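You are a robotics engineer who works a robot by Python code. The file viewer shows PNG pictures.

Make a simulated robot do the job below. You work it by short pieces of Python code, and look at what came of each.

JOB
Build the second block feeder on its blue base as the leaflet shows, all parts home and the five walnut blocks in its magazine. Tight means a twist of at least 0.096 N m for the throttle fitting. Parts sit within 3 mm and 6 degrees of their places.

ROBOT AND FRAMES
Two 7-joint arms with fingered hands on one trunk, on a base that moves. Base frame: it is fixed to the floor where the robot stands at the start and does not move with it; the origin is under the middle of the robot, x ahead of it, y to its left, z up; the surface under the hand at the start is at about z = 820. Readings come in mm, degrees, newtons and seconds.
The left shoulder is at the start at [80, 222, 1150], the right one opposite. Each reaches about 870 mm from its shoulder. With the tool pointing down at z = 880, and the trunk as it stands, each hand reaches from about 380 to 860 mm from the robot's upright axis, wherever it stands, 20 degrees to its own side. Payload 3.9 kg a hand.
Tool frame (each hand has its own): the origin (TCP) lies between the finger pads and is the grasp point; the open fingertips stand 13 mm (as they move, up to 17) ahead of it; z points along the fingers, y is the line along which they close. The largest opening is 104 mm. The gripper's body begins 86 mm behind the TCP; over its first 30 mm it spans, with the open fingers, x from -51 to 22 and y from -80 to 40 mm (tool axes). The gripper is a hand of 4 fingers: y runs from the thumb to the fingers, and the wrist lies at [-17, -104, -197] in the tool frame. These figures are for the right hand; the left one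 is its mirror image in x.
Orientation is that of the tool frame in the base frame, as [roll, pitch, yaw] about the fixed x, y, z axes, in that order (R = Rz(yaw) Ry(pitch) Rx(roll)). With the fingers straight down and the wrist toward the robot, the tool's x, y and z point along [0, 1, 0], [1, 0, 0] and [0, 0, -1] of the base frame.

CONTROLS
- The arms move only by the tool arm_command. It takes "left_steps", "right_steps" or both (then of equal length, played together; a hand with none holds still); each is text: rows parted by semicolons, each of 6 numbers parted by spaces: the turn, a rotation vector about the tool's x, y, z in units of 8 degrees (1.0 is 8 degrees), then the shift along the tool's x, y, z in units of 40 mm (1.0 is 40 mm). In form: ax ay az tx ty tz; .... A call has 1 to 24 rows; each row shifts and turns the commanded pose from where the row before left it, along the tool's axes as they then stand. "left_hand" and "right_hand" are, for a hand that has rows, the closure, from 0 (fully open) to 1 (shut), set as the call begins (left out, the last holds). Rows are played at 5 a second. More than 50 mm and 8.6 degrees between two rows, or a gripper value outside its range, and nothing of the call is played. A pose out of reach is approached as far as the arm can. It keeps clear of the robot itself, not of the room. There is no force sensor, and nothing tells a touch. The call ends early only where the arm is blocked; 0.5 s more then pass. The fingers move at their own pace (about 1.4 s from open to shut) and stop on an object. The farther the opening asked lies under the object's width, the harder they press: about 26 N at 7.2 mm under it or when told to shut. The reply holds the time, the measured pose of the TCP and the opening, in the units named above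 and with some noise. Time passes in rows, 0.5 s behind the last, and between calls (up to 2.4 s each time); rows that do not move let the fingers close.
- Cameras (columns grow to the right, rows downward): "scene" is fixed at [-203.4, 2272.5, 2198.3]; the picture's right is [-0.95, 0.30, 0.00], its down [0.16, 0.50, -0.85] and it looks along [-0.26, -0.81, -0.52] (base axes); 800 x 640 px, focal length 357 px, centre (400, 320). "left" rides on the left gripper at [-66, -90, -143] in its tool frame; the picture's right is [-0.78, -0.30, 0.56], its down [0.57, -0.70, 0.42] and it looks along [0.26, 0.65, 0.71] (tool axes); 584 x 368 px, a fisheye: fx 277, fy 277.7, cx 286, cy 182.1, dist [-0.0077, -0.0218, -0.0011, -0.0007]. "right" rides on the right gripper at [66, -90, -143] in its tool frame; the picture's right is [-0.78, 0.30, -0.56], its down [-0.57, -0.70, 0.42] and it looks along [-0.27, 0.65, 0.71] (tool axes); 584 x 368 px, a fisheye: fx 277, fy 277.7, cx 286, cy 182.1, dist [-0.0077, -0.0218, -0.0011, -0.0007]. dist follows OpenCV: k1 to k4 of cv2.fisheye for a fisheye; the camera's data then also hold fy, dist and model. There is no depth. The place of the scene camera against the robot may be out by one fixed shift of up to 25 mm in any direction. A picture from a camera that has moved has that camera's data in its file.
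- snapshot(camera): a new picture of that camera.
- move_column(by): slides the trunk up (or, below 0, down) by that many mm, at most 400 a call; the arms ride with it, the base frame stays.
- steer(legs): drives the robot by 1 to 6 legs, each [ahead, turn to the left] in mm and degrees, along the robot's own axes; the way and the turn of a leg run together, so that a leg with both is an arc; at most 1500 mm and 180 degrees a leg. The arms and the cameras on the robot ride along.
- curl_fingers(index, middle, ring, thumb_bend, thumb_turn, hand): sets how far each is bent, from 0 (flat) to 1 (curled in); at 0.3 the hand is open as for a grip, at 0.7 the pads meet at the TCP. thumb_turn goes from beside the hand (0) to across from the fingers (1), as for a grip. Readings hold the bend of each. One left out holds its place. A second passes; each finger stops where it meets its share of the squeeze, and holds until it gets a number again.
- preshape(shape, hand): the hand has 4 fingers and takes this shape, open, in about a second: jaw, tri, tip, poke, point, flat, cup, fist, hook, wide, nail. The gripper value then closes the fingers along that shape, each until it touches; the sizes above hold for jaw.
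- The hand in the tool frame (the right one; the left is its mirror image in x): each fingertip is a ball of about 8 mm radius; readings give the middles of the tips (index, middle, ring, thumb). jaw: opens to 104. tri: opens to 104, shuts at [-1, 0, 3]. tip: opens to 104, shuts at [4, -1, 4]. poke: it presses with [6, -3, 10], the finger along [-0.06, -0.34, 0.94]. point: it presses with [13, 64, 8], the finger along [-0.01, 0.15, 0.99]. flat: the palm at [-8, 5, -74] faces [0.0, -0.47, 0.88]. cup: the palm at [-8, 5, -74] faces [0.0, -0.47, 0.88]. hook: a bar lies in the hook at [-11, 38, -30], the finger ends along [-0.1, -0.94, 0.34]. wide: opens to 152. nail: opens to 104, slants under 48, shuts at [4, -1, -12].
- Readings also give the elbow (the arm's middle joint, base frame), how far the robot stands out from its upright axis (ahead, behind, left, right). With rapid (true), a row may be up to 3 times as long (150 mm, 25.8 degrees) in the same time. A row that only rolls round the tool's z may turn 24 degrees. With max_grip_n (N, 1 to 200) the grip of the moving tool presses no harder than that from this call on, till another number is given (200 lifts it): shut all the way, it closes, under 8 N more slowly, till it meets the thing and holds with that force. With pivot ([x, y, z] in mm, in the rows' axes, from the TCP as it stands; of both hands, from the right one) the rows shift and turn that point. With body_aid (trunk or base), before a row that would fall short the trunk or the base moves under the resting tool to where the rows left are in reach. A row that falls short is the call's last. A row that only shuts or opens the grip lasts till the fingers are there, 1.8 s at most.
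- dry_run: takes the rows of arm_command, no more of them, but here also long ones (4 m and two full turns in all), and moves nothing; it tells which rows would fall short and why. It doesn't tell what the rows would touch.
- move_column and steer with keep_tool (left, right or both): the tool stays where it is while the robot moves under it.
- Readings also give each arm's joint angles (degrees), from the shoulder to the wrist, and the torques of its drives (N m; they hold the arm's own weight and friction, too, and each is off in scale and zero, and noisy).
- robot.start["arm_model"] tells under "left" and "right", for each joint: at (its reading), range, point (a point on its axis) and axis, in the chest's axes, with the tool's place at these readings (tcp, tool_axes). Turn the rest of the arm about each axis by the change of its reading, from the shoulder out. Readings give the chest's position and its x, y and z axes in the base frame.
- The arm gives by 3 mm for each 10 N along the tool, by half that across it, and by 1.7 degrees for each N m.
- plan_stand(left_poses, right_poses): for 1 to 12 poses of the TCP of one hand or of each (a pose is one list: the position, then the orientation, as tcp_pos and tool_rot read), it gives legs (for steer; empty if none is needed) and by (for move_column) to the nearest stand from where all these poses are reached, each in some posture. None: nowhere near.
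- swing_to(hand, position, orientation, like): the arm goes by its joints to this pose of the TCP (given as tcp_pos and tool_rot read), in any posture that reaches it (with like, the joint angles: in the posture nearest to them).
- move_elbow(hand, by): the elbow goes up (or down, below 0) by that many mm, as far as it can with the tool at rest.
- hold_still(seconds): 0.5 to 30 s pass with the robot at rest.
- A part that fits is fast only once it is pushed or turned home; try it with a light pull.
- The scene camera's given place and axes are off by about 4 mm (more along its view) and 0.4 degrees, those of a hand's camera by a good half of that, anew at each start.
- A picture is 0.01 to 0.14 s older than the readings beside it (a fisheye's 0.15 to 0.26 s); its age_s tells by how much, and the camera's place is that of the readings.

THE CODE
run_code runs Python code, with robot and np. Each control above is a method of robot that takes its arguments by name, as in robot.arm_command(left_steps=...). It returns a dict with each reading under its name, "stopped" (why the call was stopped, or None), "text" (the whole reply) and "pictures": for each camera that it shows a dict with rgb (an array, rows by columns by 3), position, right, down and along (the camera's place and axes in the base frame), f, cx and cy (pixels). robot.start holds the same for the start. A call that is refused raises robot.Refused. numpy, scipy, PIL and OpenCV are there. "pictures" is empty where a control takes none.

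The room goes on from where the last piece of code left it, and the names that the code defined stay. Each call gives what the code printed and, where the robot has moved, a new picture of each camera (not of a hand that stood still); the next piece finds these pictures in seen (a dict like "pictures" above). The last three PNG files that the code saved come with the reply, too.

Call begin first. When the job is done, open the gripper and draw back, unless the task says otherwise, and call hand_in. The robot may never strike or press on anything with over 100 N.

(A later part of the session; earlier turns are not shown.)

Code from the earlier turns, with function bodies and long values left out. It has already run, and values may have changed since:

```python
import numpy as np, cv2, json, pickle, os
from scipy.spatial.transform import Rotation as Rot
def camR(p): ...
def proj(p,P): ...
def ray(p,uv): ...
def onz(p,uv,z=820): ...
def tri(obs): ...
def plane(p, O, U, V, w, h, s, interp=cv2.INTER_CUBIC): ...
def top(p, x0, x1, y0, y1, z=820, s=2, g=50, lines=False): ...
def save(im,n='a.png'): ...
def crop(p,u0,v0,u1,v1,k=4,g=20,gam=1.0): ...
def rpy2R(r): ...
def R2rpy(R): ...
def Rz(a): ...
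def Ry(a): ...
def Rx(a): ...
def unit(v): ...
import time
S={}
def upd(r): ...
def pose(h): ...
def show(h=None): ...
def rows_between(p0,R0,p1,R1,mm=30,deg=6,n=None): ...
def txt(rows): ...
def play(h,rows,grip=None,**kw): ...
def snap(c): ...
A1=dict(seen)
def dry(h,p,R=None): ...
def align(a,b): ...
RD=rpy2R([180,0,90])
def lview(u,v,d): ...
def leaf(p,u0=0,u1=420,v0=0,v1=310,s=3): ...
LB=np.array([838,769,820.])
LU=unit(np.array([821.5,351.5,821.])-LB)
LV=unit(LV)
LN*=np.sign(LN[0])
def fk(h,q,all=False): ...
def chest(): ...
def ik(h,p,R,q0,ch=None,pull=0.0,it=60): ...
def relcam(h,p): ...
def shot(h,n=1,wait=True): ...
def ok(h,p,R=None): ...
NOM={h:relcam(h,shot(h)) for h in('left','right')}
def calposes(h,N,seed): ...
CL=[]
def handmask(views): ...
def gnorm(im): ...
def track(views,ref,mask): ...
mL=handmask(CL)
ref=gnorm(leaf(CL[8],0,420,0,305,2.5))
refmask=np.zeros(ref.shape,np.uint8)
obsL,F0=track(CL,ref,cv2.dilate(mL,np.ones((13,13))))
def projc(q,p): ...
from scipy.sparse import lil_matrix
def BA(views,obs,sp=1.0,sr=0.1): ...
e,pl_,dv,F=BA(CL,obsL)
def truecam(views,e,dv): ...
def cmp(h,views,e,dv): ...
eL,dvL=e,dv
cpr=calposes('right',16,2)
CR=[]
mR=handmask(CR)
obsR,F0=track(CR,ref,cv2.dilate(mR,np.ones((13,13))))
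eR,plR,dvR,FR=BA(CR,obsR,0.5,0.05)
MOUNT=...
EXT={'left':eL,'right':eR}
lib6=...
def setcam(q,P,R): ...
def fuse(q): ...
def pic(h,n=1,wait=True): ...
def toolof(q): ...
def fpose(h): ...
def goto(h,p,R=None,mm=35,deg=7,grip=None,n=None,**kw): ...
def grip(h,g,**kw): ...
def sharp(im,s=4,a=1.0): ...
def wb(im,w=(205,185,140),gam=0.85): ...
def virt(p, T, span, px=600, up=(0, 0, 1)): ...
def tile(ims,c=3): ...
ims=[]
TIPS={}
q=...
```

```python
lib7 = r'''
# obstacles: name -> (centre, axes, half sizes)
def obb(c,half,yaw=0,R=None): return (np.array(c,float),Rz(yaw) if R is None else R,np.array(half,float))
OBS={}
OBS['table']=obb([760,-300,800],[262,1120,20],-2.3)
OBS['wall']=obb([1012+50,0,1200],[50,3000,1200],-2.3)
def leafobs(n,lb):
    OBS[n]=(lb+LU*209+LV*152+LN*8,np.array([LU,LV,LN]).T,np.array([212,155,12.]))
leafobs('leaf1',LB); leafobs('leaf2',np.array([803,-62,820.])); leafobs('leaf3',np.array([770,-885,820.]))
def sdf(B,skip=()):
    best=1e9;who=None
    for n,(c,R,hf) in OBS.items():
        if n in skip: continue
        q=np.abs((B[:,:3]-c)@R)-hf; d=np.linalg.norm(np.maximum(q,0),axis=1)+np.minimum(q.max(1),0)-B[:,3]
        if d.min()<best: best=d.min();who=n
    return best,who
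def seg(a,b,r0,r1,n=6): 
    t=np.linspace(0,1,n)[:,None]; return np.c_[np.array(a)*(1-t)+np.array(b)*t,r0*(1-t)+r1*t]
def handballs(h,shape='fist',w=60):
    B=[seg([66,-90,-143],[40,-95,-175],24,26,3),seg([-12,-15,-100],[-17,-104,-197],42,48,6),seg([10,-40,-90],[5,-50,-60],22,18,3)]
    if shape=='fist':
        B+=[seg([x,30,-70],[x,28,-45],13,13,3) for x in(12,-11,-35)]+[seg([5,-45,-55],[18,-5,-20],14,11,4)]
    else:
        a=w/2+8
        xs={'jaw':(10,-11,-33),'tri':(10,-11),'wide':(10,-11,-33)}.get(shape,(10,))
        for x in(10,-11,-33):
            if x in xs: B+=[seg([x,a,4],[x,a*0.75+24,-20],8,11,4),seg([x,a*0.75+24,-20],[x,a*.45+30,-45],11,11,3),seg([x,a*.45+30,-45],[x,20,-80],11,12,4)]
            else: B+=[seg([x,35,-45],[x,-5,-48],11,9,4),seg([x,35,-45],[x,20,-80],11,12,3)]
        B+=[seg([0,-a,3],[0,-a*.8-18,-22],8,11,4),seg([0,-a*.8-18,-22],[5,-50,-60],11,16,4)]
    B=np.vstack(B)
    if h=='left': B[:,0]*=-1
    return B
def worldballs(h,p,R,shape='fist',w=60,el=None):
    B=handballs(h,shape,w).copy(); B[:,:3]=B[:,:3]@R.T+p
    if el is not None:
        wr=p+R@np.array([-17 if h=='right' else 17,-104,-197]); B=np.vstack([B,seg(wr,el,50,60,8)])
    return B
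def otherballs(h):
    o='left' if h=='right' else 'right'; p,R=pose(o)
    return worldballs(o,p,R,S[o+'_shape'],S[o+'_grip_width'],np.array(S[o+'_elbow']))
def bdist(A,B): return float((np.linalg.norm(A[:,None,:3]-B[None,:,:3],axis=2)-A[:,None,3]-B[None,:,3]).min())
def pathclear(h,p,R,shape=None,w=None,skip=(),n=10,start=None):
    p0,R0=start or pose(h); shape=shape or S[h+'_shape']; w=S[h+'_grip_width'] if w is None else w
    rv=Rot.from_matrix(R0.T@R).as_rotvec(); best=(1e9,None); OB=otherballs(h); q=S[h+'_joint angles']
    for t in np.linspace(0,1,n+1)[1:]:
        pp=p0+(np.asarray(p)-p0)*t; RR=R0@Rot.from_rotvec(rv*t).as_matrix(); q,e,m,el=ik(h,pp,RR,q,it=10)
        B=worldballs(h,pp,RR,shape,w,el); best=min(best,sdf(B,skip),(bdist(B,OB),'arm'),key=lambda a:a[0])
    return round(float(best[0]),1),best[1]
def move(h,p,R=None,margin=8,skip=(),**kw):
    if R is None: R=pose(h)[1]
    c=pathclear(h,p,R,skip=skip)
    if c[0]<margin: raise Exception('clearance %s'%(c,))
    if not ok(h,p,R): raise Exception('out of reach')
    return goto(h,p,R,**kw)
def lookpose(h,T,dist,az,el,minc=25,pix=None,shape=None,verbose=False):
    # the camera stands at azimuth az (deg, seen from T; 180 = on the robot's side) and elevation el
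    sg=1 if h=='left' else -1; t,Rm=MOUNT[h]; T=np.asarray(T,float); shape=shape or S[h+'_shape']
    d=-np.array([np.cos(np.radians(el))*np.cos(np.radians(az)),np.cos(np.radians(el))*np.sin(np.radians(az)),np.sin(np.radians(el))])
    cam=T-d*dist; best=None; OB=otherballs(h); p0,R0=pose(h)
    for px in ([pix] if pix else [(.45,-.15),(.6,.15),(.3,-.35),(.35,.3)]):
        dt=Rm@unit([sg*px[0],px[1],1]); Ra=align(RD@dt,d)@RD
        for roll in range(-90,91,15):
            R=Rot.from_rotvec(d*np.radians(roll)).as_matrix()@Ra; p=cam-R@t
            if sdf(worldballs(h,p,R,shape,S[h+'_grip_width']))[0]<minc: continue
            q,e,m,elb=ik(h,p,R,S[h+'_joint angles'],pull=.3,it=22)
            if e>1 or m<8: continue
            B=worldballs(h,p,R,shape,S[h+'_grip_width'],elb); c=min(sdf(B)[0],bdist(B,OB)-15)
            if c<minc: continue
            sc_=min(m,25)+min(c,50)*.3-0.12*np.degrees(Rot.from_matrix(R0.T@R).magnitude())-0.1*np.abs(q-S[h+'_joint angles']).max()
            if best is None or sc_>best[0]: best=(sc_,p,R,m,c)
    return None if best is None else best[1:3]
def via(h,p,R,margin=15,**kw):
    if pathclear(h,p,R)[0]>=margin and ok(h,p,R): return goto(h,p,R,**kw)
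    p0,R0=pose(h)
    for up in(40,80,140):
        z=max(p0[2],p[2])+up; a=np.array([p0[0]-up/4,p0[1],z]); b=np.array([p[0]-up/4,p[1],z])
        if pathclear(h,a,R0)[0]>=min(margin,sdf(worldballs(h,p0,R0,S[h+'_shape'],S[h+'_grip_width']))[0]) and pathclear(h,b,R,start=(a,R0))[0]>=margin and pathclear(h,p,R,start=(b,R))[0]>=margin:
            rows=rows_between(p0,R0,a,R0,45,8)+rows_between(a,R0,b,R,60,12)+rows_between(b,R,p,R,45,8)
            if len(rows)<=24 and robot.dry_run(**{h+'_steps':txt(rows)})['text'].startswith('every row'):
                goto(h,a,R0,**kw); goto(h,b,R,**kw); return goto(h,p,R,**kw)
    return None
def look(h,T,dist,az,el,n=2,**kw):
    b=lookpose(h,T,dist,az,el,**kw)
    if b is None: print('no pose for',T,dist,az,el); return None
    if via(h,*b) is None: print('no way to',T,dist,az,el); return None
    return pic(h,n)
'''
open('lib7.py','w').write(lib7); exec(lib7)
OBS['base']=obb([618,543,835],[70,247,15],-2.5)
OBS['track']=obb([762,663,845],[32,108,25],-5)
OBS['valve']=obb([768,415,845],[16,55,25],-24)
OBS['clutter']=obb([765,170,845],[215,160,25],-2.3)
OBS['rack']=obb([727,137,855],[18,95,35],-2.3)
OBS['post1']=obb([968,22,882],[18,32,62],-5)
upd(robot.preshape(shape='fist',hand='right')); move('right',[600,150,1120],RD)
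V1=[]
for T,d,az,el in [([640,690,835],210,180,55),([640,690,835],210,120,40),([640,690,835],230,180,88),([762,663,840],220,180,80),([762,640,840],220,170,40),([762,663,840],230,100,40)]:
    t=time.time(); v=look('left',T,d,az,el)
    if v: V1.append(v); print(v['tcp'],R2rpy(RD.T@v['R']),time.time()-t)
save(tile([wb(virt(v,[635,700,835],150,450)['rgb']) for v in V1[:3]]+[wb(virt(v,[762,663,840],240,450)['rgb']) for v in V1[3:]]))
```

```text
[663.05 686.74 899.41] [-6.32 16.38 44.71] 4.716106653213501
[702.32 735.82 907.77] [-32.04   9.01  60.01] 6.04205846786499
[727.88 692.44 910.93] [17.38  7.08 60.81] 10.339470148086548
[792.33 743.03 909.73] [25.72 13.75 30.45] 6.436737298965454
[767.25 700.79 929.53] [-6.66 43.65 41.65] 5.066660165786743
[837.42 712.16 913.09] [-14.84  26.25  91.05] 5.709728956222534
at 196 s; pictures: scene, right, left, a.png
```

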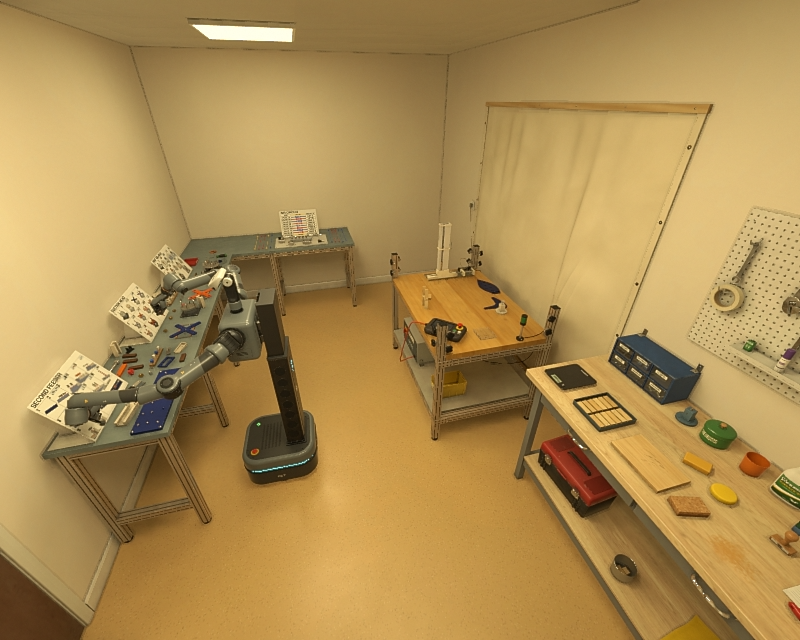

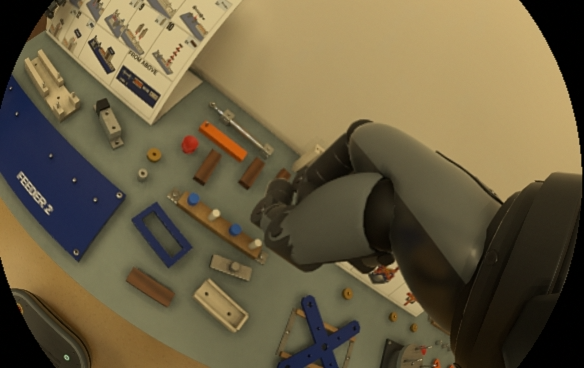

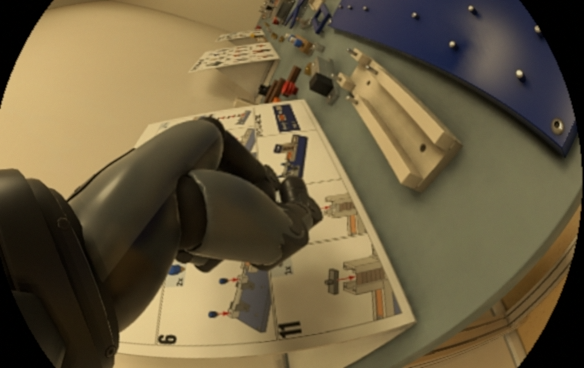

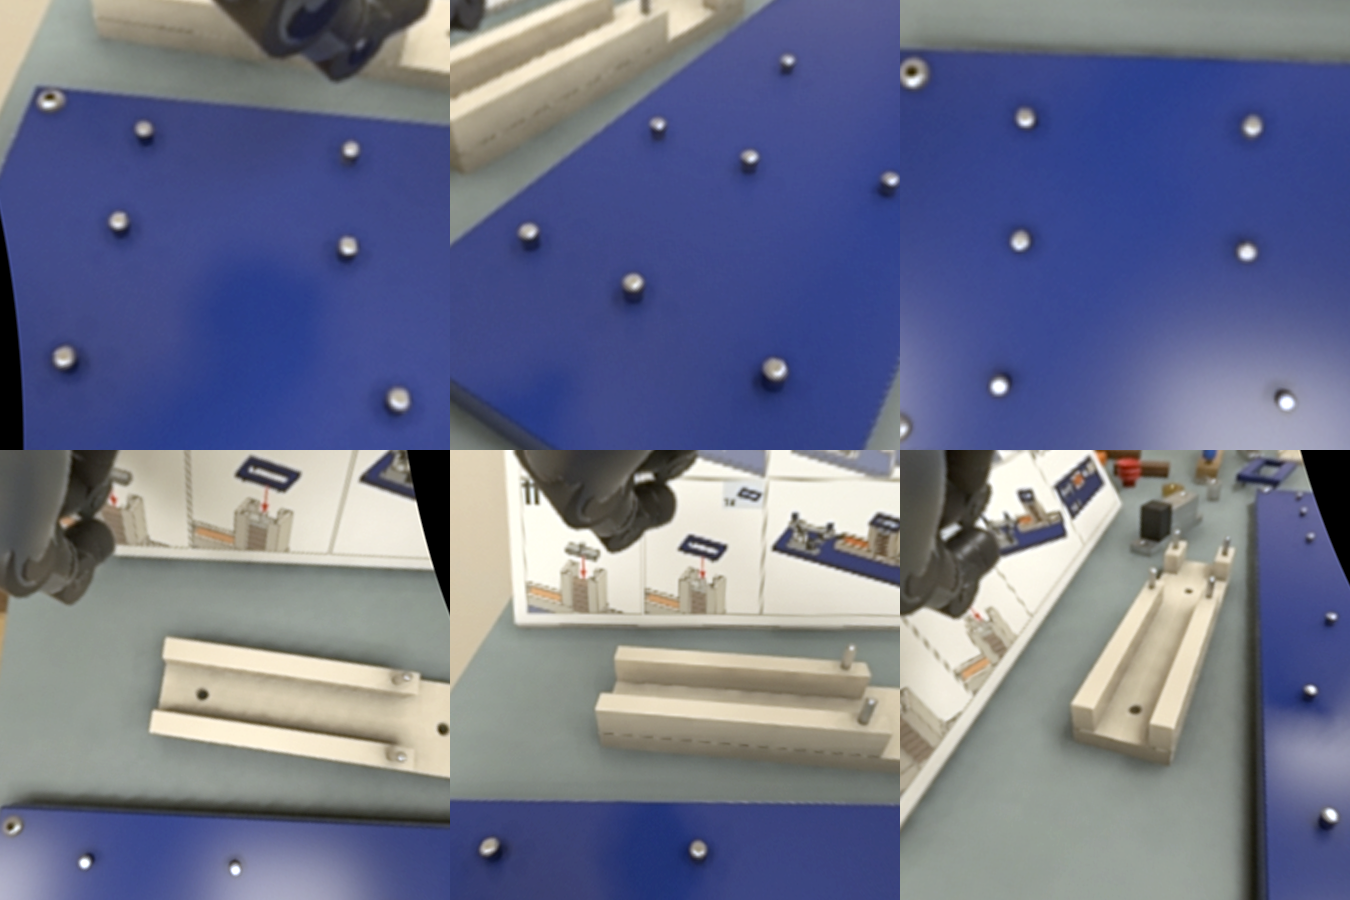

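```python
move('right',[560,-20,1150],RD)
V2=[]
L2=[([760,600,840],220,180,75),([760,590,840],220,200,35),([645,500,835],240,180,80),([640,400,835],220,180,50),([640,380,835],230,180,85),([768,415,840],210,180,80),([768,415,840],200,160,35),([768,415,840],220,100,40)]
for T,d,az,el in L2:
    v=look('left',T,d,az,el)
    if v: v['T']=T; V2.append(v)
save(tile([wb(virt(v,v['T'],170,340)['rgb']) for v in V2],4))
```

```text
at 218 s; pictures: scene, right, left, a.png
```

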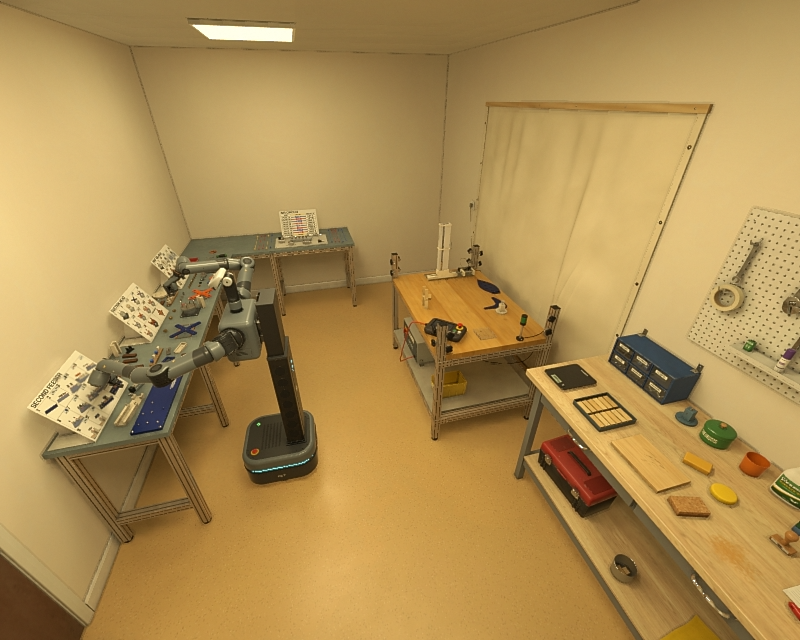

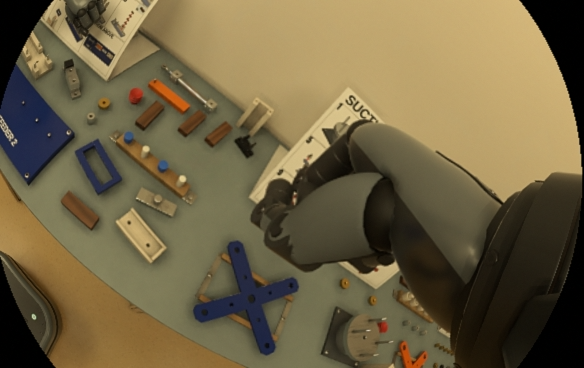

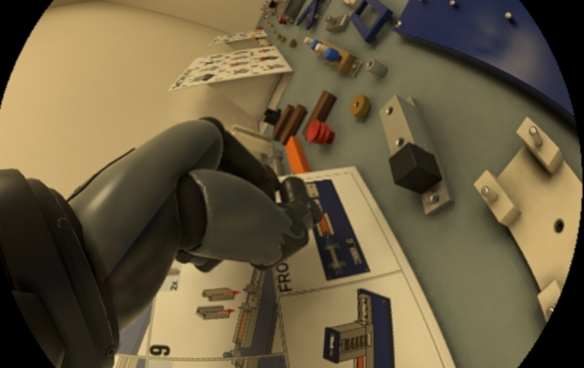

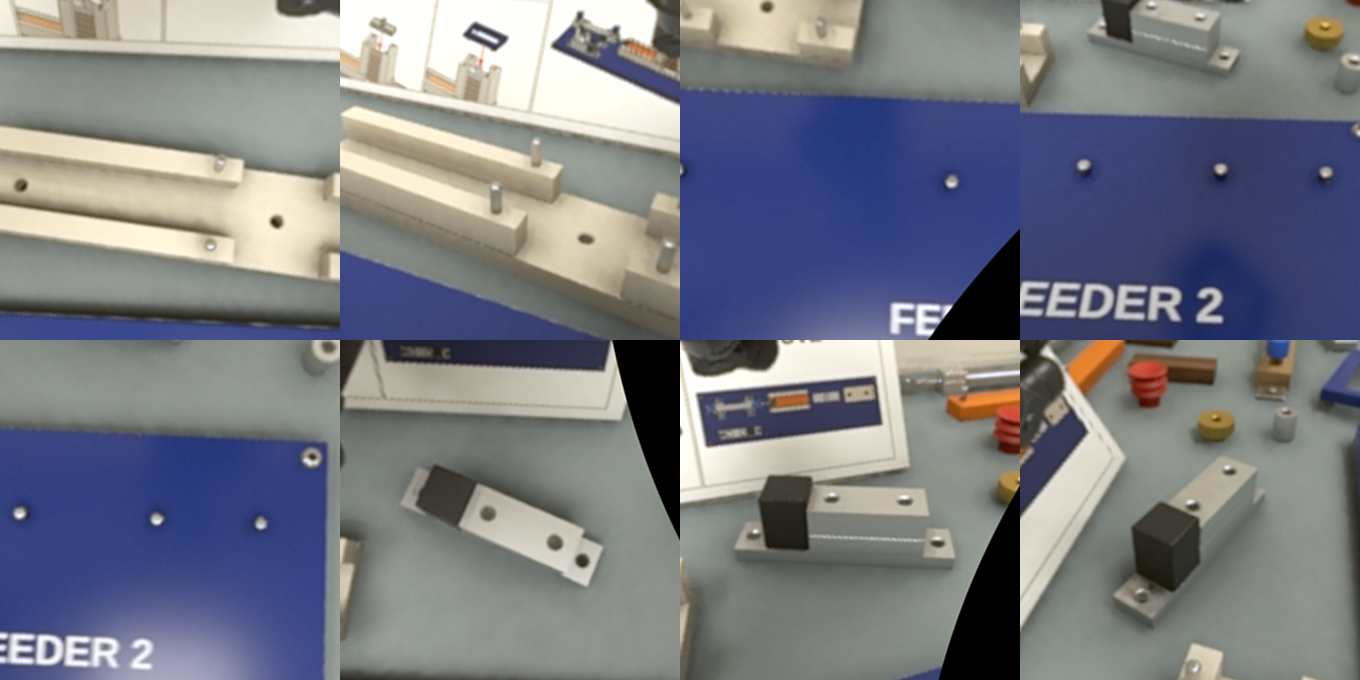

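```python
lib8 = r'''
from scipy.ndimage import map_coordinates
MODEL={}; DIM={}; POSE={}
def Rp(po): return Rz(po[3])@Ry(po[5])@Rx(po[4])
def P6(x,y,z,yaw,rx=0,ry=0): return np.array([x,y,z,yaw,rx,ry],float)
def toP6(p,R):
    a=R2rpy(R); return np.array([p[0],p[1],p[2],a[2],a[0],a[1]])
def W(n,loc): po=POSE[n]; return np.asarray(loc,float)@Rp(po).T+po[:3]
def BX(x0,x1,y0,y1,z0,z1): return ('box',np.array([min(x0,x1),min(y0,y1),min(z0,z1)],float),np.array([max(x0,x1),max(y0,y1),max(z0,z1)],float))
def CZ(x,y,r,z0,z1,rims=(1,1),sil=1): return ('cyl',2,np.array([x,y,0.]),r,z0,z1,rims,sil)
def CX(y,z,r,x0,x1,rims=(1,1),sil=1): return ('cyl',0,np.array([0.,y,z]),r,x0,x1,rims,sil)
def HO(x,y,z,r,up=1): return ('ring',np.array([x,y,z],float),r,up)
def inside(pr,X):
    m=np.zeros(len(X),bool)
    for s in pr:
        if s[0]=='box': m|=((X>s[1])&(X<s[2])).all(1)
        elif s[0]=='cyl':
            o=[i for i in range(3) if i!=s[1]]; m|=(np.linalg.norm((X-s[2])[:,o],axis=1)<s[3])&(X[:,s[1]]>s[4])&(X[:,s[1]]<s[5])
    return m
def blocked(pr,X,c):
    D=c-X; L=np.linalg.norm(D,axis=1); D=D/L[:,None]; D=np.where(np.abs(D)<1e-9,1e-9,D); m=np.zeros(len(X),bool); e=0.08
    for s in pr:
        if s[0]=='box':
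            a=(s[1]+e-X)/D;b=(s[2]-e-X)/D; t0=np.minimum(a,b).max(1);t1=np.maximum(a,b).min(1)
        elif s[0]=='cyl':
            k=s[1];o=[i for i in range(3) if i!=k]; p=(X-s[2])[:,o];d=D[:,o];A=(d*d).sum(1);B=(p*d).sum(1);C=(p*p).sum(1)-(s[3]-e)**2
            ds=B*B-A*C; q=np.sqrt(np.maximum(ds,0)); a=(s[4]+e-X[:,k])/D[:,k];b=(s[5]-e-X[:,k])/D[:,k]
            t0=np.maximum((-B-q)/A,np.minimum(a,b));t1=np.where(ds>0,np.minimum((-B+q)/A,np.maximum(a,b)),-1)
        else: continue
        m|=(t1>t0)&(t1>0.02)&(t0<L)
    return m
I3=np.eye(3)
def samples(pr,c,cnt=None,step=2.0,test=False):
    X=[];T=[];K=[];ns=[];it=iter(cnt) if cnt is not None else None;WT=[]
    def N(L,mn=1):
        n=next(it) if it else int(max(mn,min(60,round(L/step)))); ns.append(n); return n
    for s in pr:
        if s[0]=='box':
            for k in range(3):
                i,j=(k+1)%3,(k+2)%3; L=s[2][k]-s[1][k]; n=N(L-2); f=s[1][k]+min(1,L/3)+(L-2*min(1,L/3))*(np.arange(n)+.5)/n
                for a in(1,2):
                    for b in(1,2):
                        P=np.empty((n,3));P[:,k]=f;P[:,i]=s[a][i];P[:,j]=s[b][j];X.append(P);T.append(np.tile(I3[k],(n,1)))
                        if test:
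                            o=sum(inside(pr,P+.15*(u*I3[i]+v*I3[j])).astype(int) for u in(-1,1) for v in(-1,1)); K.append((o==1)|(o==3)); WT.append(np.where(o==3,.4,1))
        elif s[0]=='cyl':
            k=s[1];i,j=(k+1)%3,(k+2)%3;r=s[3]
            for on,z in zip(s[6],(s[4],s[5])):
                if not on: continue
                n=N(2*np.pi*r*2,16);a=np.arange(n)*2*np.pi/n;U=np.cos(a)[:,None]*I3[i]+np.sin(a)[:,None]*I3[j]
                X.append(s[2]+z*I3[k]+r*U);T.append(np.cross(I3[k],U));K.append(np.ones(n,bool));WT.append(np.ones(n)*on)
            if s[7]:
                d=c-s[2];d[k]=0;dn=max(np.linalg.norm(d),r+1e-3);d=d/dn;e=np.cross(I3[k],d);n=N((s[5]-s[4])*1.5,2);f=s[4]+(s[5]-s[4])*(np.arange(n)+.5)/n
                for sg in(-1,1):
                    X.append(s[2]+r*(d*r/dn+sg*e*np.sqrt(1-(r/dn)**2))+f[:,None]*I3[k]);T.append(np.tile(I3[k],(n,1)));K.append(np.ones(n,bool)&(dn>r*2));WT.append(np.ones(n)*s[7])
        elif s[0]=='ring':
            n=N(2*np.pi*s[2]*2,16);a=np.arange(n)*2*np.pi/n;U=np.c_[np.cos(a),np.sin(a),0*a]
            X.append(s[1]+s[2]*U);T.append(np.cross(I3[2],U));K.append(np.ones(n,bool));WT.append(np.ones(n))
    if test: return np.vstack(X),np.vstack(T),np.concatenate(K),ns,np.concatenate(WT)
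    return np.vstack(X)
def prims(n,d=None):
    m=n.rstrip('0123456789'); return MODEL[m](type('D',(),d if d is not None else DIM[m]))
def hmask(v):
    if 'mask' in v: return v['mask']
    m=np.zeros((368,584),np.uint8); h=v['hand']; X=(lambda u:u) if h=='right' else (lambda u:572-u)
    cv2.fillPoly(m,[np.array([(X(u),w) for u,w in[(345,125),(362,115),(410,128),(500,195),(520,168),(590,168),(590,370),(450,370),(447,335),(385,268),(340,200),(352,180)]],np.int32)],1)
    p,R=toolof(v); tips=v['tips']; uv=proj(v,tips@R.T+p); t=MOUNT[h][0]
    def cap(a,ra,b,rb):
        for f in np.linspace(0,1,25): cv2.circle(m,tuple(np.round(np.array(a)*(1-f)+np.array(b)*f).astype(int).tolist()),int(round(ra*(1-f)+rb*f)),1,-1)
    rad=277*9.5/np.linalg.norm(tips-t,axis=1)
    if v.get('shape','fist')=='fist': m|=FISTMASK[h]
    else:
        k=uv[3]+(np.array([X(350),222])-uv[3])*.3; cap(uv[3],rad[3],k,rad[3]*1.55); cap(k,rad[3]*1.55,(X(352),222),45)
        for i in range(3):
            if tips[i][2]>-25: k=uv[i]+(np.array([X(355),128+14*i])-uv[i])*.35+[0,-7]; cap(uv[i],rad[i],k,rad[i]*1.2); cap(k,rad[i]*1.2,(X(358),138+14*i),18)
            else: cap((X(325),192),13,(X(350),185),15)
    u,w=np.meshgrid(np.arange(584),np.arange(368)); m[np.hypot(u-286,w-182)>288]=1; m[:3]=1;m[-3:]=1;m[:,:3]=1;m[:,-3:]=1
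    v['mask']=m; return m
def vpose(n,v,po=None):
    # pose of part n as seen in view v (a held part is given in its hand's tool frame)
    po=POSE[n] if po is None else po; R=Rp(po); p=po[:3]
    if n in v.get('held',{}):
        tp,tR=v['held'][n] if v['held'][n] is not None else toolof(v); return tR@p+tp,tR@R
    return p,R
def visible(n,v,occ=(),step=2.0):
    pr=prims(n); p,R=vpose(n,v); c=R.T@(v['position']-p); X,T,K,ns,wt=samples(pr,c,step=step,test=True)
    K&=~blocked(pr,X,c); Xw=X@R.T+p
    for o in occ:
        if o!=n: p2,R2=vpose(o,v); K&=~blocked(prims(o),(Xw-p2)@R2,R2.T@(v['position']-p2))
    uv=proj(v,Xw); K&=(uv[:,0]>1)&(uv[:,0]<582)&(uv[:,1]>1)&(uv[:,1]<366)
    if 'balls' in v:
        D=Xw-v['position'];L=np.linalg.norm(D,axis=1);D/=L[:,None];C=v['balls'][:,:3]-v['position'];t=np.clip(D@C.T,0,L[:,None])
        K&=((C*C).sum(1)[None]-2*t*(D@C.T)+t*t>v['balls'][:,3][None]**2).all(1)
    m=hmask(v); i=np.where(K)[0]; K[i]=m[uv[i,1].round().astype(int),uv[i,0].round().astype(int)]==0
    return Xw,T@R.T,K,ns,wt
def fimg(v):
    if 'fimg' not in v: v['fimg']=np.ascontiguousarray((wb(v['rgb'],gam=0.8)).astype(np.float32))
    return v['fimg']
def search(v,uv,nr,rng_,thr=5):
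    s=np.arange(-rng_-1,rng_+1.01,0.25); tg=np.c_[-nr[:,1],nr[:,0]]; pf=0
    for o in(-.7,0,.7):
        P=(uv[:,None]+s[None,:,None]*nr[:,None]+o*tg[:,None]).astype(np.float32); pf=pf+cv2.remap(fimg(v),P[...,0],P[...,1],cv2.INTER_CUBIC)/3
    g=np.sqrt(((pf[:,4:]-pf[:,:-4])**2).mean(2)); s=s[2:-2]
    pk=(g[:,1:-1]>=g[:,:-2])&(g[:,1:-1]>g[:,2:]); sc_=np.where(pk,np.sqrt(g[:,1:-1])*np.exp(-.5*(s[1:-1]/(0.7*rng_))**2)*(g[:,1:-1]>thr),0)
    k=sc_.argmax(1); i=np.arange(len(uv)); a,b,c=g[i,k],g[i,k+1],g[i,k+2]
    off=s[k+1]+0.25*0.5*(a-c)/np.minimum(a-2*b+c,-1e-6)*(sc_[i,k]>0)
    return off,np.where(sc_[i,k]>0,np.minimum(1,b/22),0)
def fit(parts,views,dof={},dims={},cams=(0.35,0.035),occ=(),sched=(4,3,2,1.5,1.25,1.25),step=2.0,quiet=False,thr=5):
    # dof[name]: prior sd for x,y,z,yaw,rx,ry (0 = fixed); dims[model]: {dim: sd}; cams: sd of the camera poses or None
    par=[]
    for n in parts:
        for k,sd in enumerate(dof.get(n,[0]*6)):
            if sd: par.append(('p',n,k,POSE[n][k],sd))
    for m,dd in dims.items():
        for k,sd in dd.items(): par.append(('d',m,k,DIM[m][k],sd))
    npar=len(par); nv=len(views); N=npar+(6*nv if cams else 0)
    for v in views: v.setdefault('cam0',(v['position'].copy(),camR(v)))
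    occ=list(dict.fromkeys(list(parts)+list(occ)))
    for rng_ in sched:
        rows=[];res=[];ws=[];tag=[]
        for vi,v in enumerate(views):
            for n in parts:
                if n in v.get('skip',()): continue
                Xw,T,K,ns,wt=visible(n,v,[o for o in occ if o not in v.get('skip',())],step)
                if K.sum()<3: continue
                uv=proj(v,Xw[K]); tg=proj(v,Xw[K]+T[K]*.2)-uv; ln=np.linalg.norm(tg,axis=1); tg/=np.maximum(ln,1e-9)[:,None]; nr=np.c_[tg[:,1],-tg[:,0]]
                off,w=search(v,uv,nr,rng_,thr); w=w*wt[K]*np.minimum(1,ln/.2*step/2)**.5
                J=np.zeros((len(uv),N)); m=n.rstrip('0123456789'); p,R=vpose(n,v); c=R.T@(v['position']-p); Xl=(Xw[K]-p)@R
                G=np.stack([((proj(v,Xw[K]+I3[k]*.02)-uv)*nr).sum(1)/.02 for k in range(3)],1)
                for j,(ty,a,k,x0,sd) in enumerate(par):
                    if ty=='p' and a==n:
                        po=POSE[n].copy();po[k]+=.01;p2,R2=vpose(n,v,po);J[:,j]=((Xl@R2.T+p2-Xw[K])*G).sum(1)/.01
                    elif ty=='d' and a==m:
                        d=dict(DIM[m]);d[k]+=.01;J[:,j]=((samples(prims(n,d),c,ns)[K]@R.T+p-Xw[K])*G).sum(1)/.01
                if cams and not(n in v.get('held',{}) and v['held'][n] is None):
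                    J[:,npar+6*vi:npar+6*vi+3]=-G; J[:,npar+6*vi+3:npar+6*vi+6]=-np.cross(Xw[K]-v['position'],G)*np.pi/180
                rows.append(J);res.append(off);ws.append(w);tag+=[(vi,n)]*len(w)
        J=np.vstack(rows);r=np.concatenate(res);w=np.concatenate(ws)
        x0=np.array([(POSE[a][k] if ty=='p' else DIM[a][k])-x for ty,a,k,x,sd in par]); sd=np.array([q[4] for q in par])
        if cams:
            for v in views: x0=np.r_[x0,v['position']-v['cam0'][0],np.degrees(Rot.from_matrix(camR(v)@v['cam0'][1].T).as_rotvec())]; sd=np.r_[sd,[cams[0]]*3,[cams[1]]*3]
        dx=np.zeros(N)
        for it in range(6):
            ww=w/(1+((r-J@dx)/(0.22*rng_*(2 if it==0 else 1)))**2)/0.6**2
            H=J.T@(J*ww[:,None])+np.diag(1/sd**2); dx=np.linalg.solve(H,J.T@(ww*r)-x0/sd**2)
        for j,(ty,a,k,_,_) in enumerate(par): (POSE if ty=='p' else DIM)[a][k]+=dx[j]
        if cams:
            for vi,v in enumerate(views):
                d=dx[npar+6*vi:npar+6*vi+6]; setcam(v,v['position']+d[:3],Rot.from_rotvec(np.radians(d[3:])).as_matrix()@camR(v))
    e=np.abs(r-J@dx); C=np.sqrt(np.diag(np.linalg.inv(H)))
    if not quiet:
        for n in parts:
            mk=np.array([t[1]==n for t in tag]); s_=np.zeros(6)
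            for j,q in enumerate(par):
                if q[0]=='p' and q[1]==n: s_[q[2]]=C[j]
            if mk.any(): print(n,POSE[n],'sd',s_,'n',mk.sum(),'inl %.2f'%((e[mk]<.5)&(w[mk]>0)).mean())
        for m in dims: print(m,{k:round(float(x),2) for k,x in DIM[m].items()})
    return C
def overlay(v,parts,T,span,px=450,occ=(),step=1.5,gam=0.75,col=None):
    q=virt(v,T,span,px); im=wb(q['rgb'],gam=gam).copy(); cols=[(255,0,0),(0,255,0),(255,0,255),(0,255,255),(255,255,0)]
    parts=[n for n in parts if n not in v.get('skip',())]
    for i,n in enumerate(parts):
        Xw,_,K,_,_=visible(n,v,list(parts)+list(occ),step)
        for u in proj(q,Xw[K]).round().astype(int):
            if 0<=u[0]<px-1 and 0<=u[1]<px-1: im[u[1]:u[1]+2,u[0]:u[0]+2]=col or cols[i%5]
    return im
_pic0=lambda h,n=1,wait=True: fuse(shot(h,n,wait))
HELD={}
def pic(h,n=1,wait=True):
    q=_pic0(h,n,wait); q['shape']=S[h+'_shape']; o='left' if h=='right' else 'right'
    q['held']={k:(None if hh==h else fpose(hh)) for k,hh in HELD.items()}
    q['balls']=worldballs(o,*fpose(o),S[o+'_shape'],S[o+'_grip_width']); return q
def store():
    pickle.dump(dict(DIM=DIM,POSE=POSE,OBS=OBS,HELD=HELD),open('state.pkl','wb'))
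'''
FISTMASK={'left':mL,'right':mR}
open('lib8.py','w').write(lib8); exec(lib8)
def ptop(v,c,yaw,w,h,z,s=4,g=10):
    # rectified view in a part's frame: right = part x, up = part y
    R=Rz(yaw); O=np.array([c[0],c[1],z])+R@[-w/2,h/2,0]; im=wb(plane(v,O,R[:,0],-R[:,1],w,h,s)).copy()
    for x in np.arange(-(w//2//g)*g,w/2,g):
        u=int((x+w/2)*s); cv2.line(im,(u,0),(u,5),(255,0,255),1)
        if x%(2*g)==0: cv2.putText(im,'%g'%x,(u-10,17),0,.4,(255,0,255),1,cv2.LINE_AA)
        for y in np.arange(-(h//2//g)*g,h/2,g): im[int((h/2-y)*s)-1:int((h/2-y)*s)+1,u-1:u+1]=(255,0,255)
    for y in np.arange(-(h//2//g)*g,h/2,g): cv2.putText(im,'%g'%y,(2,int((h/2-y)*s)+4),0,.4,(255,0,255),1,cv2.LINE_AA)
    return im
save(np.vstack([ptop(v,(762,663),-95,260,80,848,5) for v in(V1[3],V2[0],V2[1])]),'a.png')
save(np.vstack([ptop(v,(618,543),-92.4,520,160,839,2.6,20) for v in(V1[2],V2[2],V2[4])]),'b.png')
```

```text
at 218 s; pictures: a.png, b.png
```

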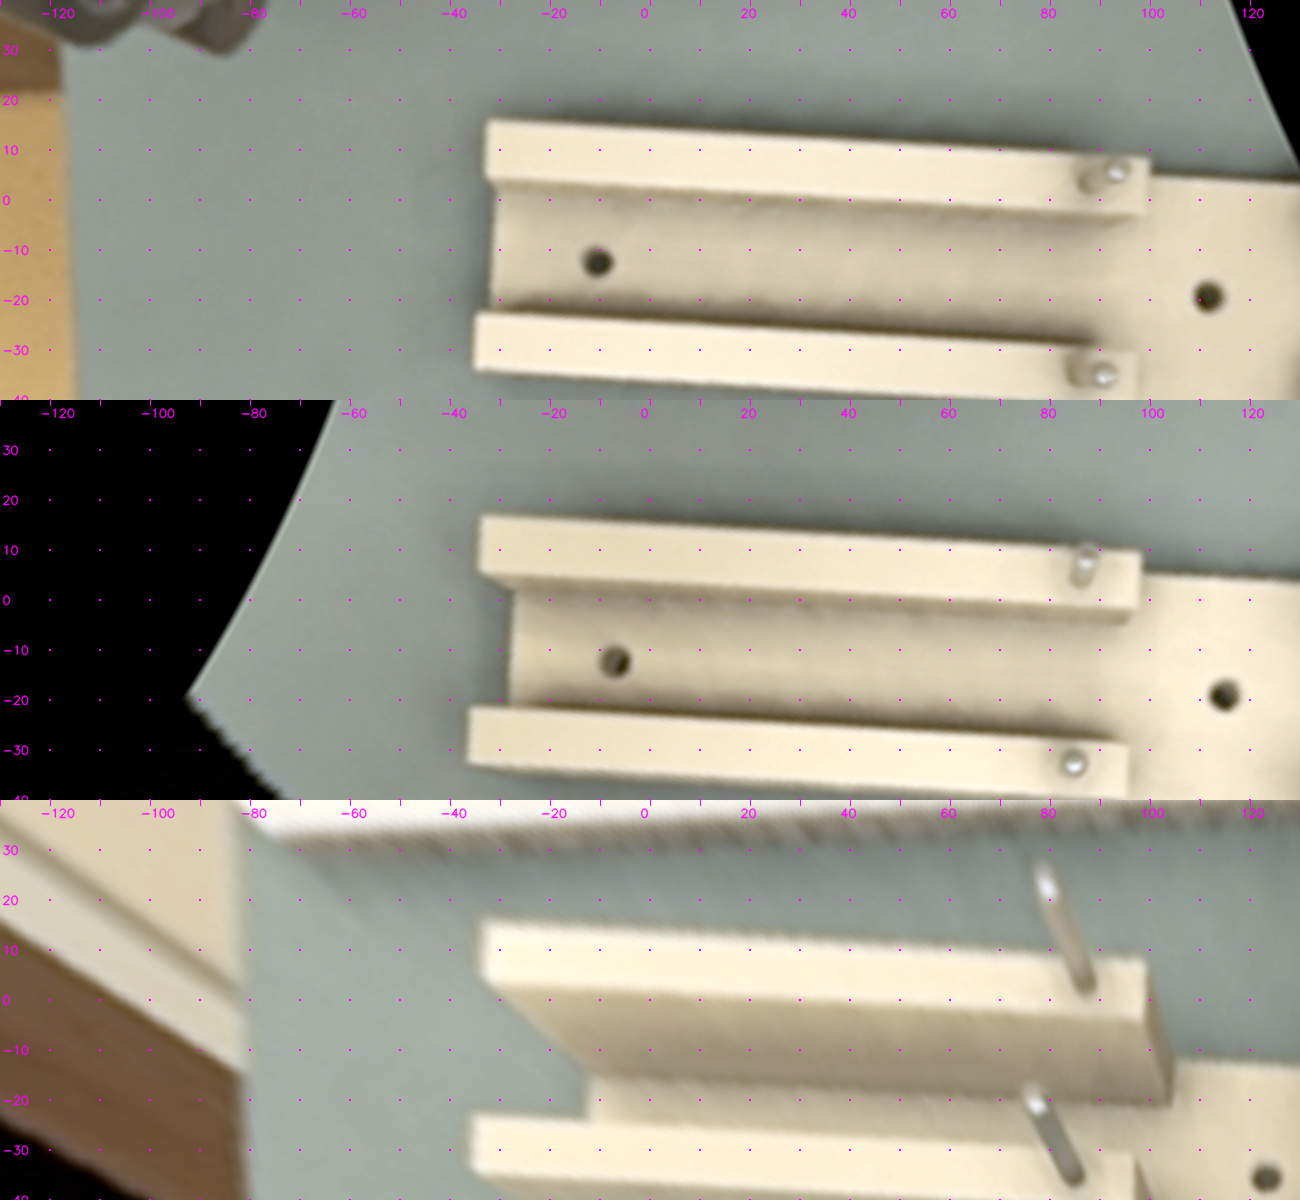

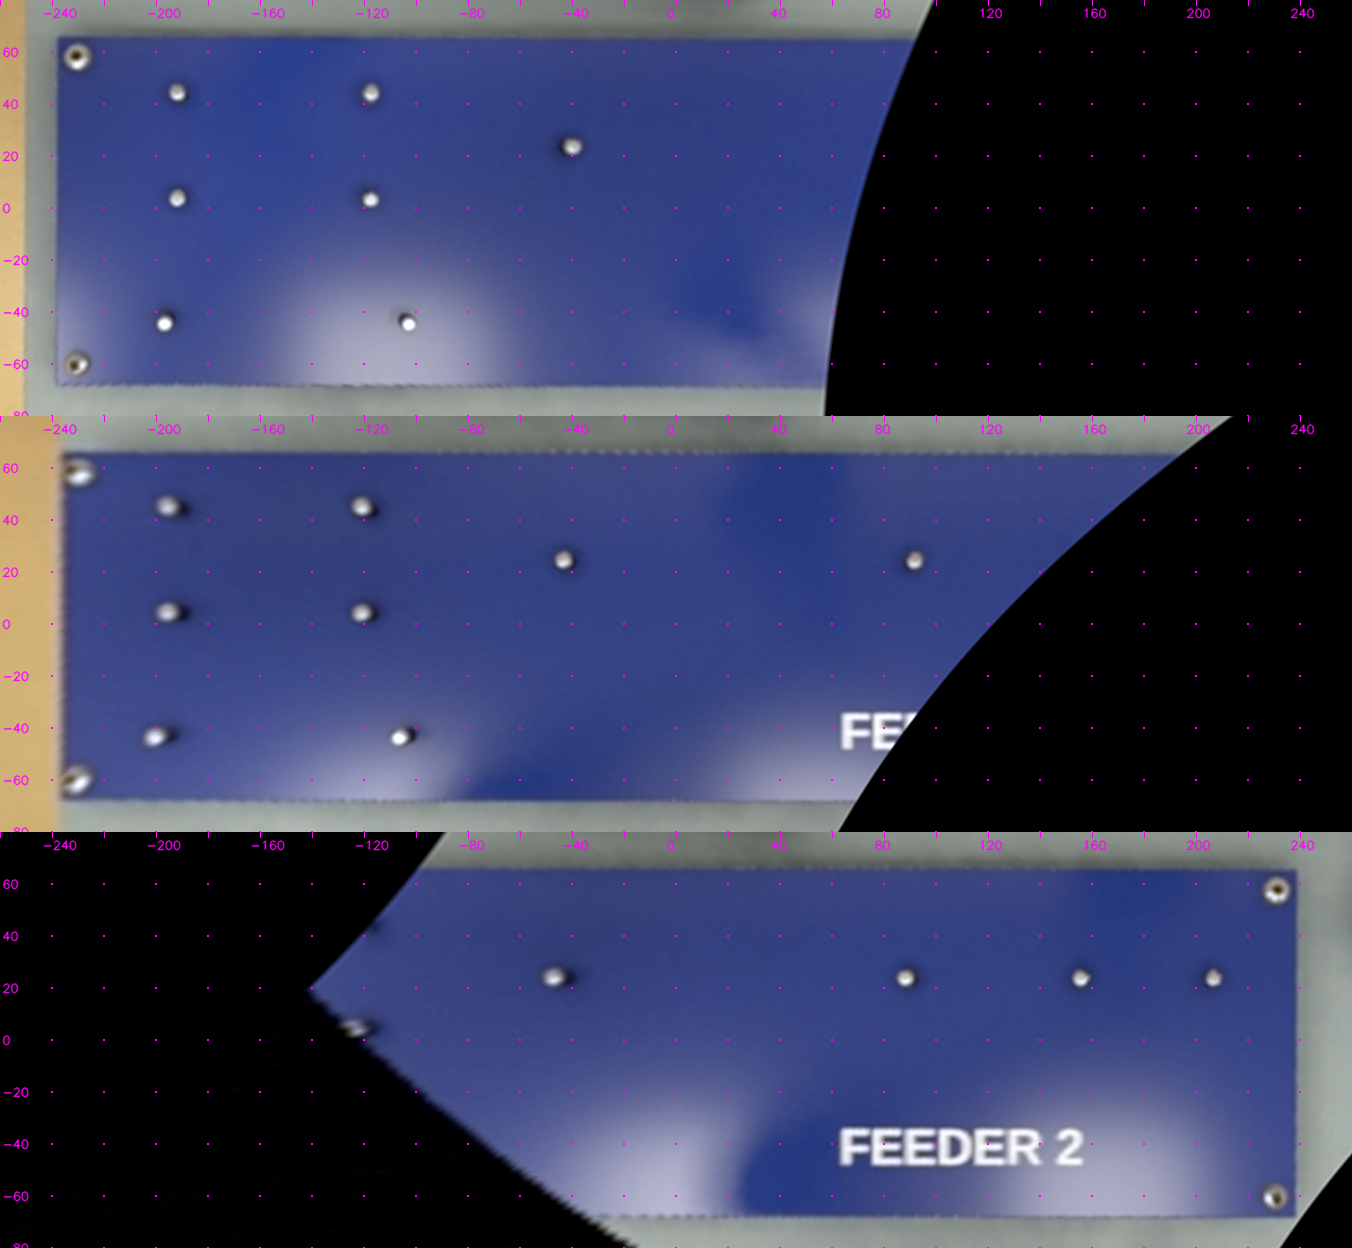

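```python
vs=[('A1',A1['left']),('CLlast',CL[-1]),('CRlast',CR[-1]),('tips',q if False else None)]+[('V1_%d'%i,v) for i,v in enumerate(V1)]+[('V2_0',V2[0]),('V2_7',V2[7])]
ims=[]
for n,v in vs:
    if v is None: continue
    im=wb(top(v,690,850,450,810,z=835,s=1.2)).copy(); cv2.putText(im,n,(150,185),0,.6,(255,255,0),2); ims.append(im)
save(tile(ims,3))
for v in V1: print(v['tcp'],R2rpy(RD.T@v['R']),v['q'],v['chest'][0])
print(sorted(os.listdir('pics'))[-5:],len(os.listdir('pics')))
```

```text
[663.05 686.74 899.41] [-6.32 16.38 44.71] [  0.9  63.7  -7.7 127.7  53.1 -56.5  -6.7] [ 102.6  437.9 1147.3]
[702.32 735.82 907.77] [-32.04   9.01  60.01] [  4.2  54.4   9.3  98.8 109.5 -61.  -65.5] [ 102.5  438.  1147.3]
[727.88 692.44 910.93] [17.38  7.08 60.81] [ 41.4  61.8 -31.6  98.5  74.5 -81.2 -22.7] [ 103.   437.9 1147.7]
[792.33 743.03 909.73] [25.72 13.75 30.45] [ 54.2  52.9 -41.7  76.8  57.4 -86.3  -0.8] [ 103.   437.9 1147.7]
[767.25 700.79 929.53] [-6.66 43.65 41.65] [ 22.9  69.6 -35.3 115.6  19.8 -48.    8. ] [ 104.1  436.2 1148. ]
[837.42 712.16 913.09] [-14.84  26.25  91.05] [  56.4   53.9  -34.5   49.1  118.8  -75.7 -105.2] [ 102.7  437.  1147.6]
['351_left.png', '351_right.json', '351_right.png', '351_scene.json', '351_scene.png'] 290
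at 218 s; pictures: a.png
```

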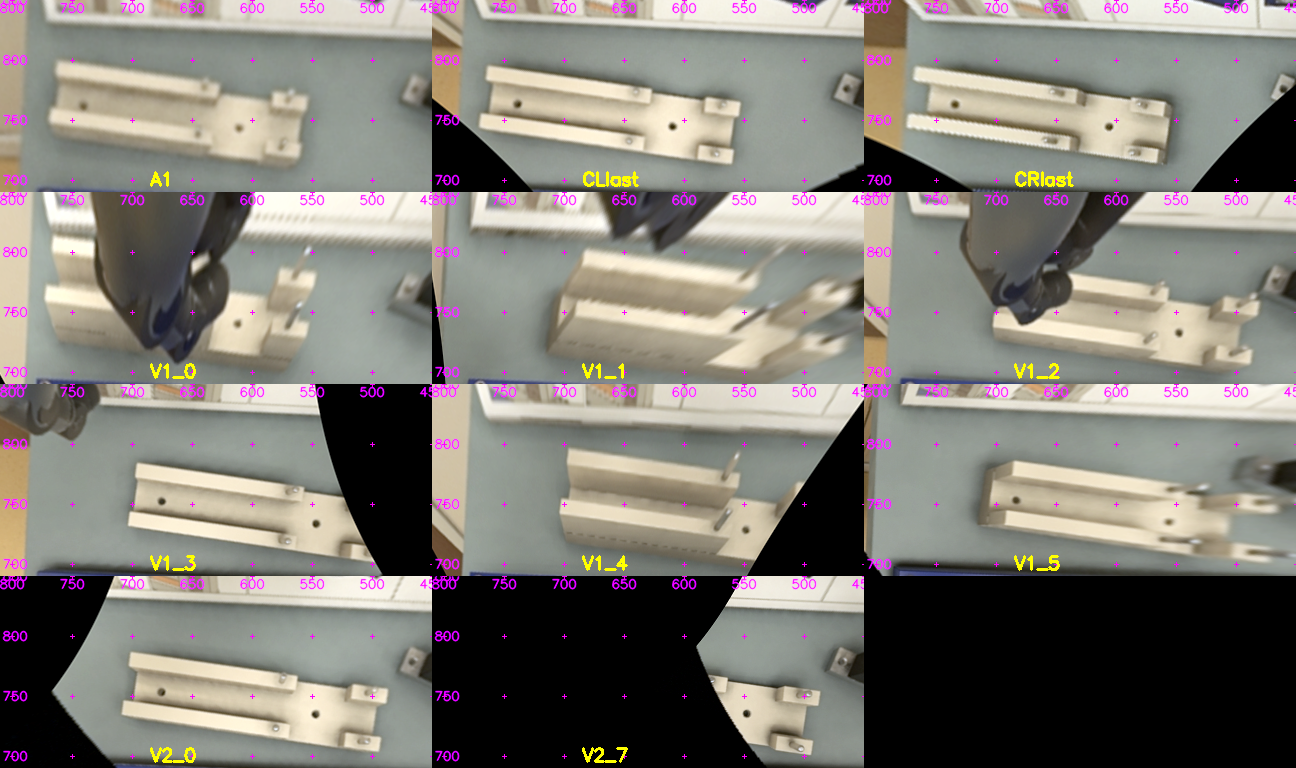

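```python
mod1 = r'''
def pin(x,y,r,z0,z1,ch=1.0): return CZ(x,y,r,z0,z1-ch,rims=(0.3,1),sil=0.6)
def basepins(d): return dict(c1a=(d.c1,d.ya+d.cw),c1b=(d.c1,d.ya-d.cw),c2a=(d.c2,d.ya+d.cw),c2b=(d.c2,d.ya-d.cw),t1=(d.t1,d.ya),t2=(d.t2,d.ya),r1=(d.r1,d.ya),r2=(d.r2,d.ya),v1=(d.v1,d.yv),v2=(d.v2,d.yv))
MODEL['base']=lambda d:[BX(-d.L/2,d.L/2,-d.W/2,d.W/2,-d.H,0)]+[pin(x,y,d.pr,0,d.ph) for x,y in basepins(d).values()]
MODEL['track']=lambda d:[BX(d.x0,d.x3,-d.W/2,d.W/2,0,d.f)]+[BX(a,b,s*d.w/2,s*d.W/2,d.f,d.H) for s in(-1,1) for a,b in((d.x0,d.x1),(d.x2,d.x3))]+[HO(0,0,d.f,d.hr),HO(d.h2,0,d.f,d.hr)]+[pin(x,s*d.py,d.pr,d.H,d.H+d.ph) for s in(-1,1) for x in(d.p1,d.p2)]
MODEL['valve']=lambda d:[BX(d.x0,d.x1,-d.W/2,d.W/2,0,d.f),BX(d.b0,d.b1,-d.W/2,d.W/2,d.f,d.H),BX(d.b1,d.c1,-d.cw/2,d.cw/2,d.f,d.ch),HO(0,0,d.f,d.hr),HO(d.h2,0,d.f,d.hr),HO(d.s1,0,d.H,d.sr),HO(d.s2,0,d.H,d.sr)]
'''
open('mod1.py','w').write(mod1); exec(mod1)
DIM['base']=dict(L=476,W=134,H=17,ya=25,cw=20.3,c1=-192,c2=-117.5,t1=-42,t2=90,r1=155.5,r2=205,v1=-196,v2=-103,yv=-42,pr=3,ph=7.)
POSE['base']=P6(617,543,838,-92.5)
DIM['track']=dict(x0=-22,x1=110,x2=155,x3=184,W=50,w=26.5,f=10,H=28,h2=132,hr=3.2,py=19,p1=98,p2=168,pr=2.5,ph=14.)
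POSE['track']=P6(752.3,675,820.5,-98.2)
for m in DIM: DIM[m]={k:float(x) for k,x in DIM[m].items()}
VV=V1[1:]+V2
V1[0]['skip']=('track',)
fit(['base','track'],V1+V2,dof={'base':[5,5,5,2,.3,.3],'track':[5,5,3,2,0,0]},dims={m:{k:3 for k in DIM[m]} for m in('base','track')},sched=(6,5,4,3,2,1.5,1.25,1.25))
save(tile([overlay(V1[1],['base'],[635,700,835],150),overlay(V2[3],['base'],[635,380,835],190),overlay(V1[5],['track','base'],[750,620,835],120),overlay(V2[0],['track'],[745,590,835],230),overlay(V2[1],['track'],[745,570,835],170),overlay(V2[7],['track'],[735,520,840],100)]))
save(np.vstack([ptop(v,(768,415),66,130,50,z,6) for v,z in((V2[5],850),(V2[6],850),(V2[5],828),(V2[6],828))]),'b.png')
```

```text
base [615.9  542.63 835.91 -92.49   0.09   0.02] sd [0.11 0.13 0.17 0.01 0.06 0.02] n 4017 inl 0.74
track [753.7  676.64 829.75 -98.26   0.     0.  ] sd [0.13 0.17 0.21 0.02 0.   0.  ] n 9017 inl 0.70
base {'L': 479.83, 'W': 135.38, 'H': 16.75, 'ya': 25.32, 'cw': 20.08, 'c1': -191.81, 'c2': -118.67, 't1': -42.36, 't2': 90.15, 'r1': 156.25, 'r2': 206.29, 'v1': -196.6, 'v2': -104.15, 'yv': -41.8, 'pr': 2.67, 'ph': 7.62}
track {'x0': -22.5, 'x1': 110.44, 'x2': 154.97, 'x3': 182.81, 'W': 50.31, 'w': 27.11, 'f': 0.7, 'H': 16.75, 'h2': 132.72, 'hr': 3.02, 'py': 19.21, 'p1': 98.7, 'p2': 167.01, 'pr': 2.22, 'ph': 14.46}
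at 218 s; pictures: a.png, b.png
```

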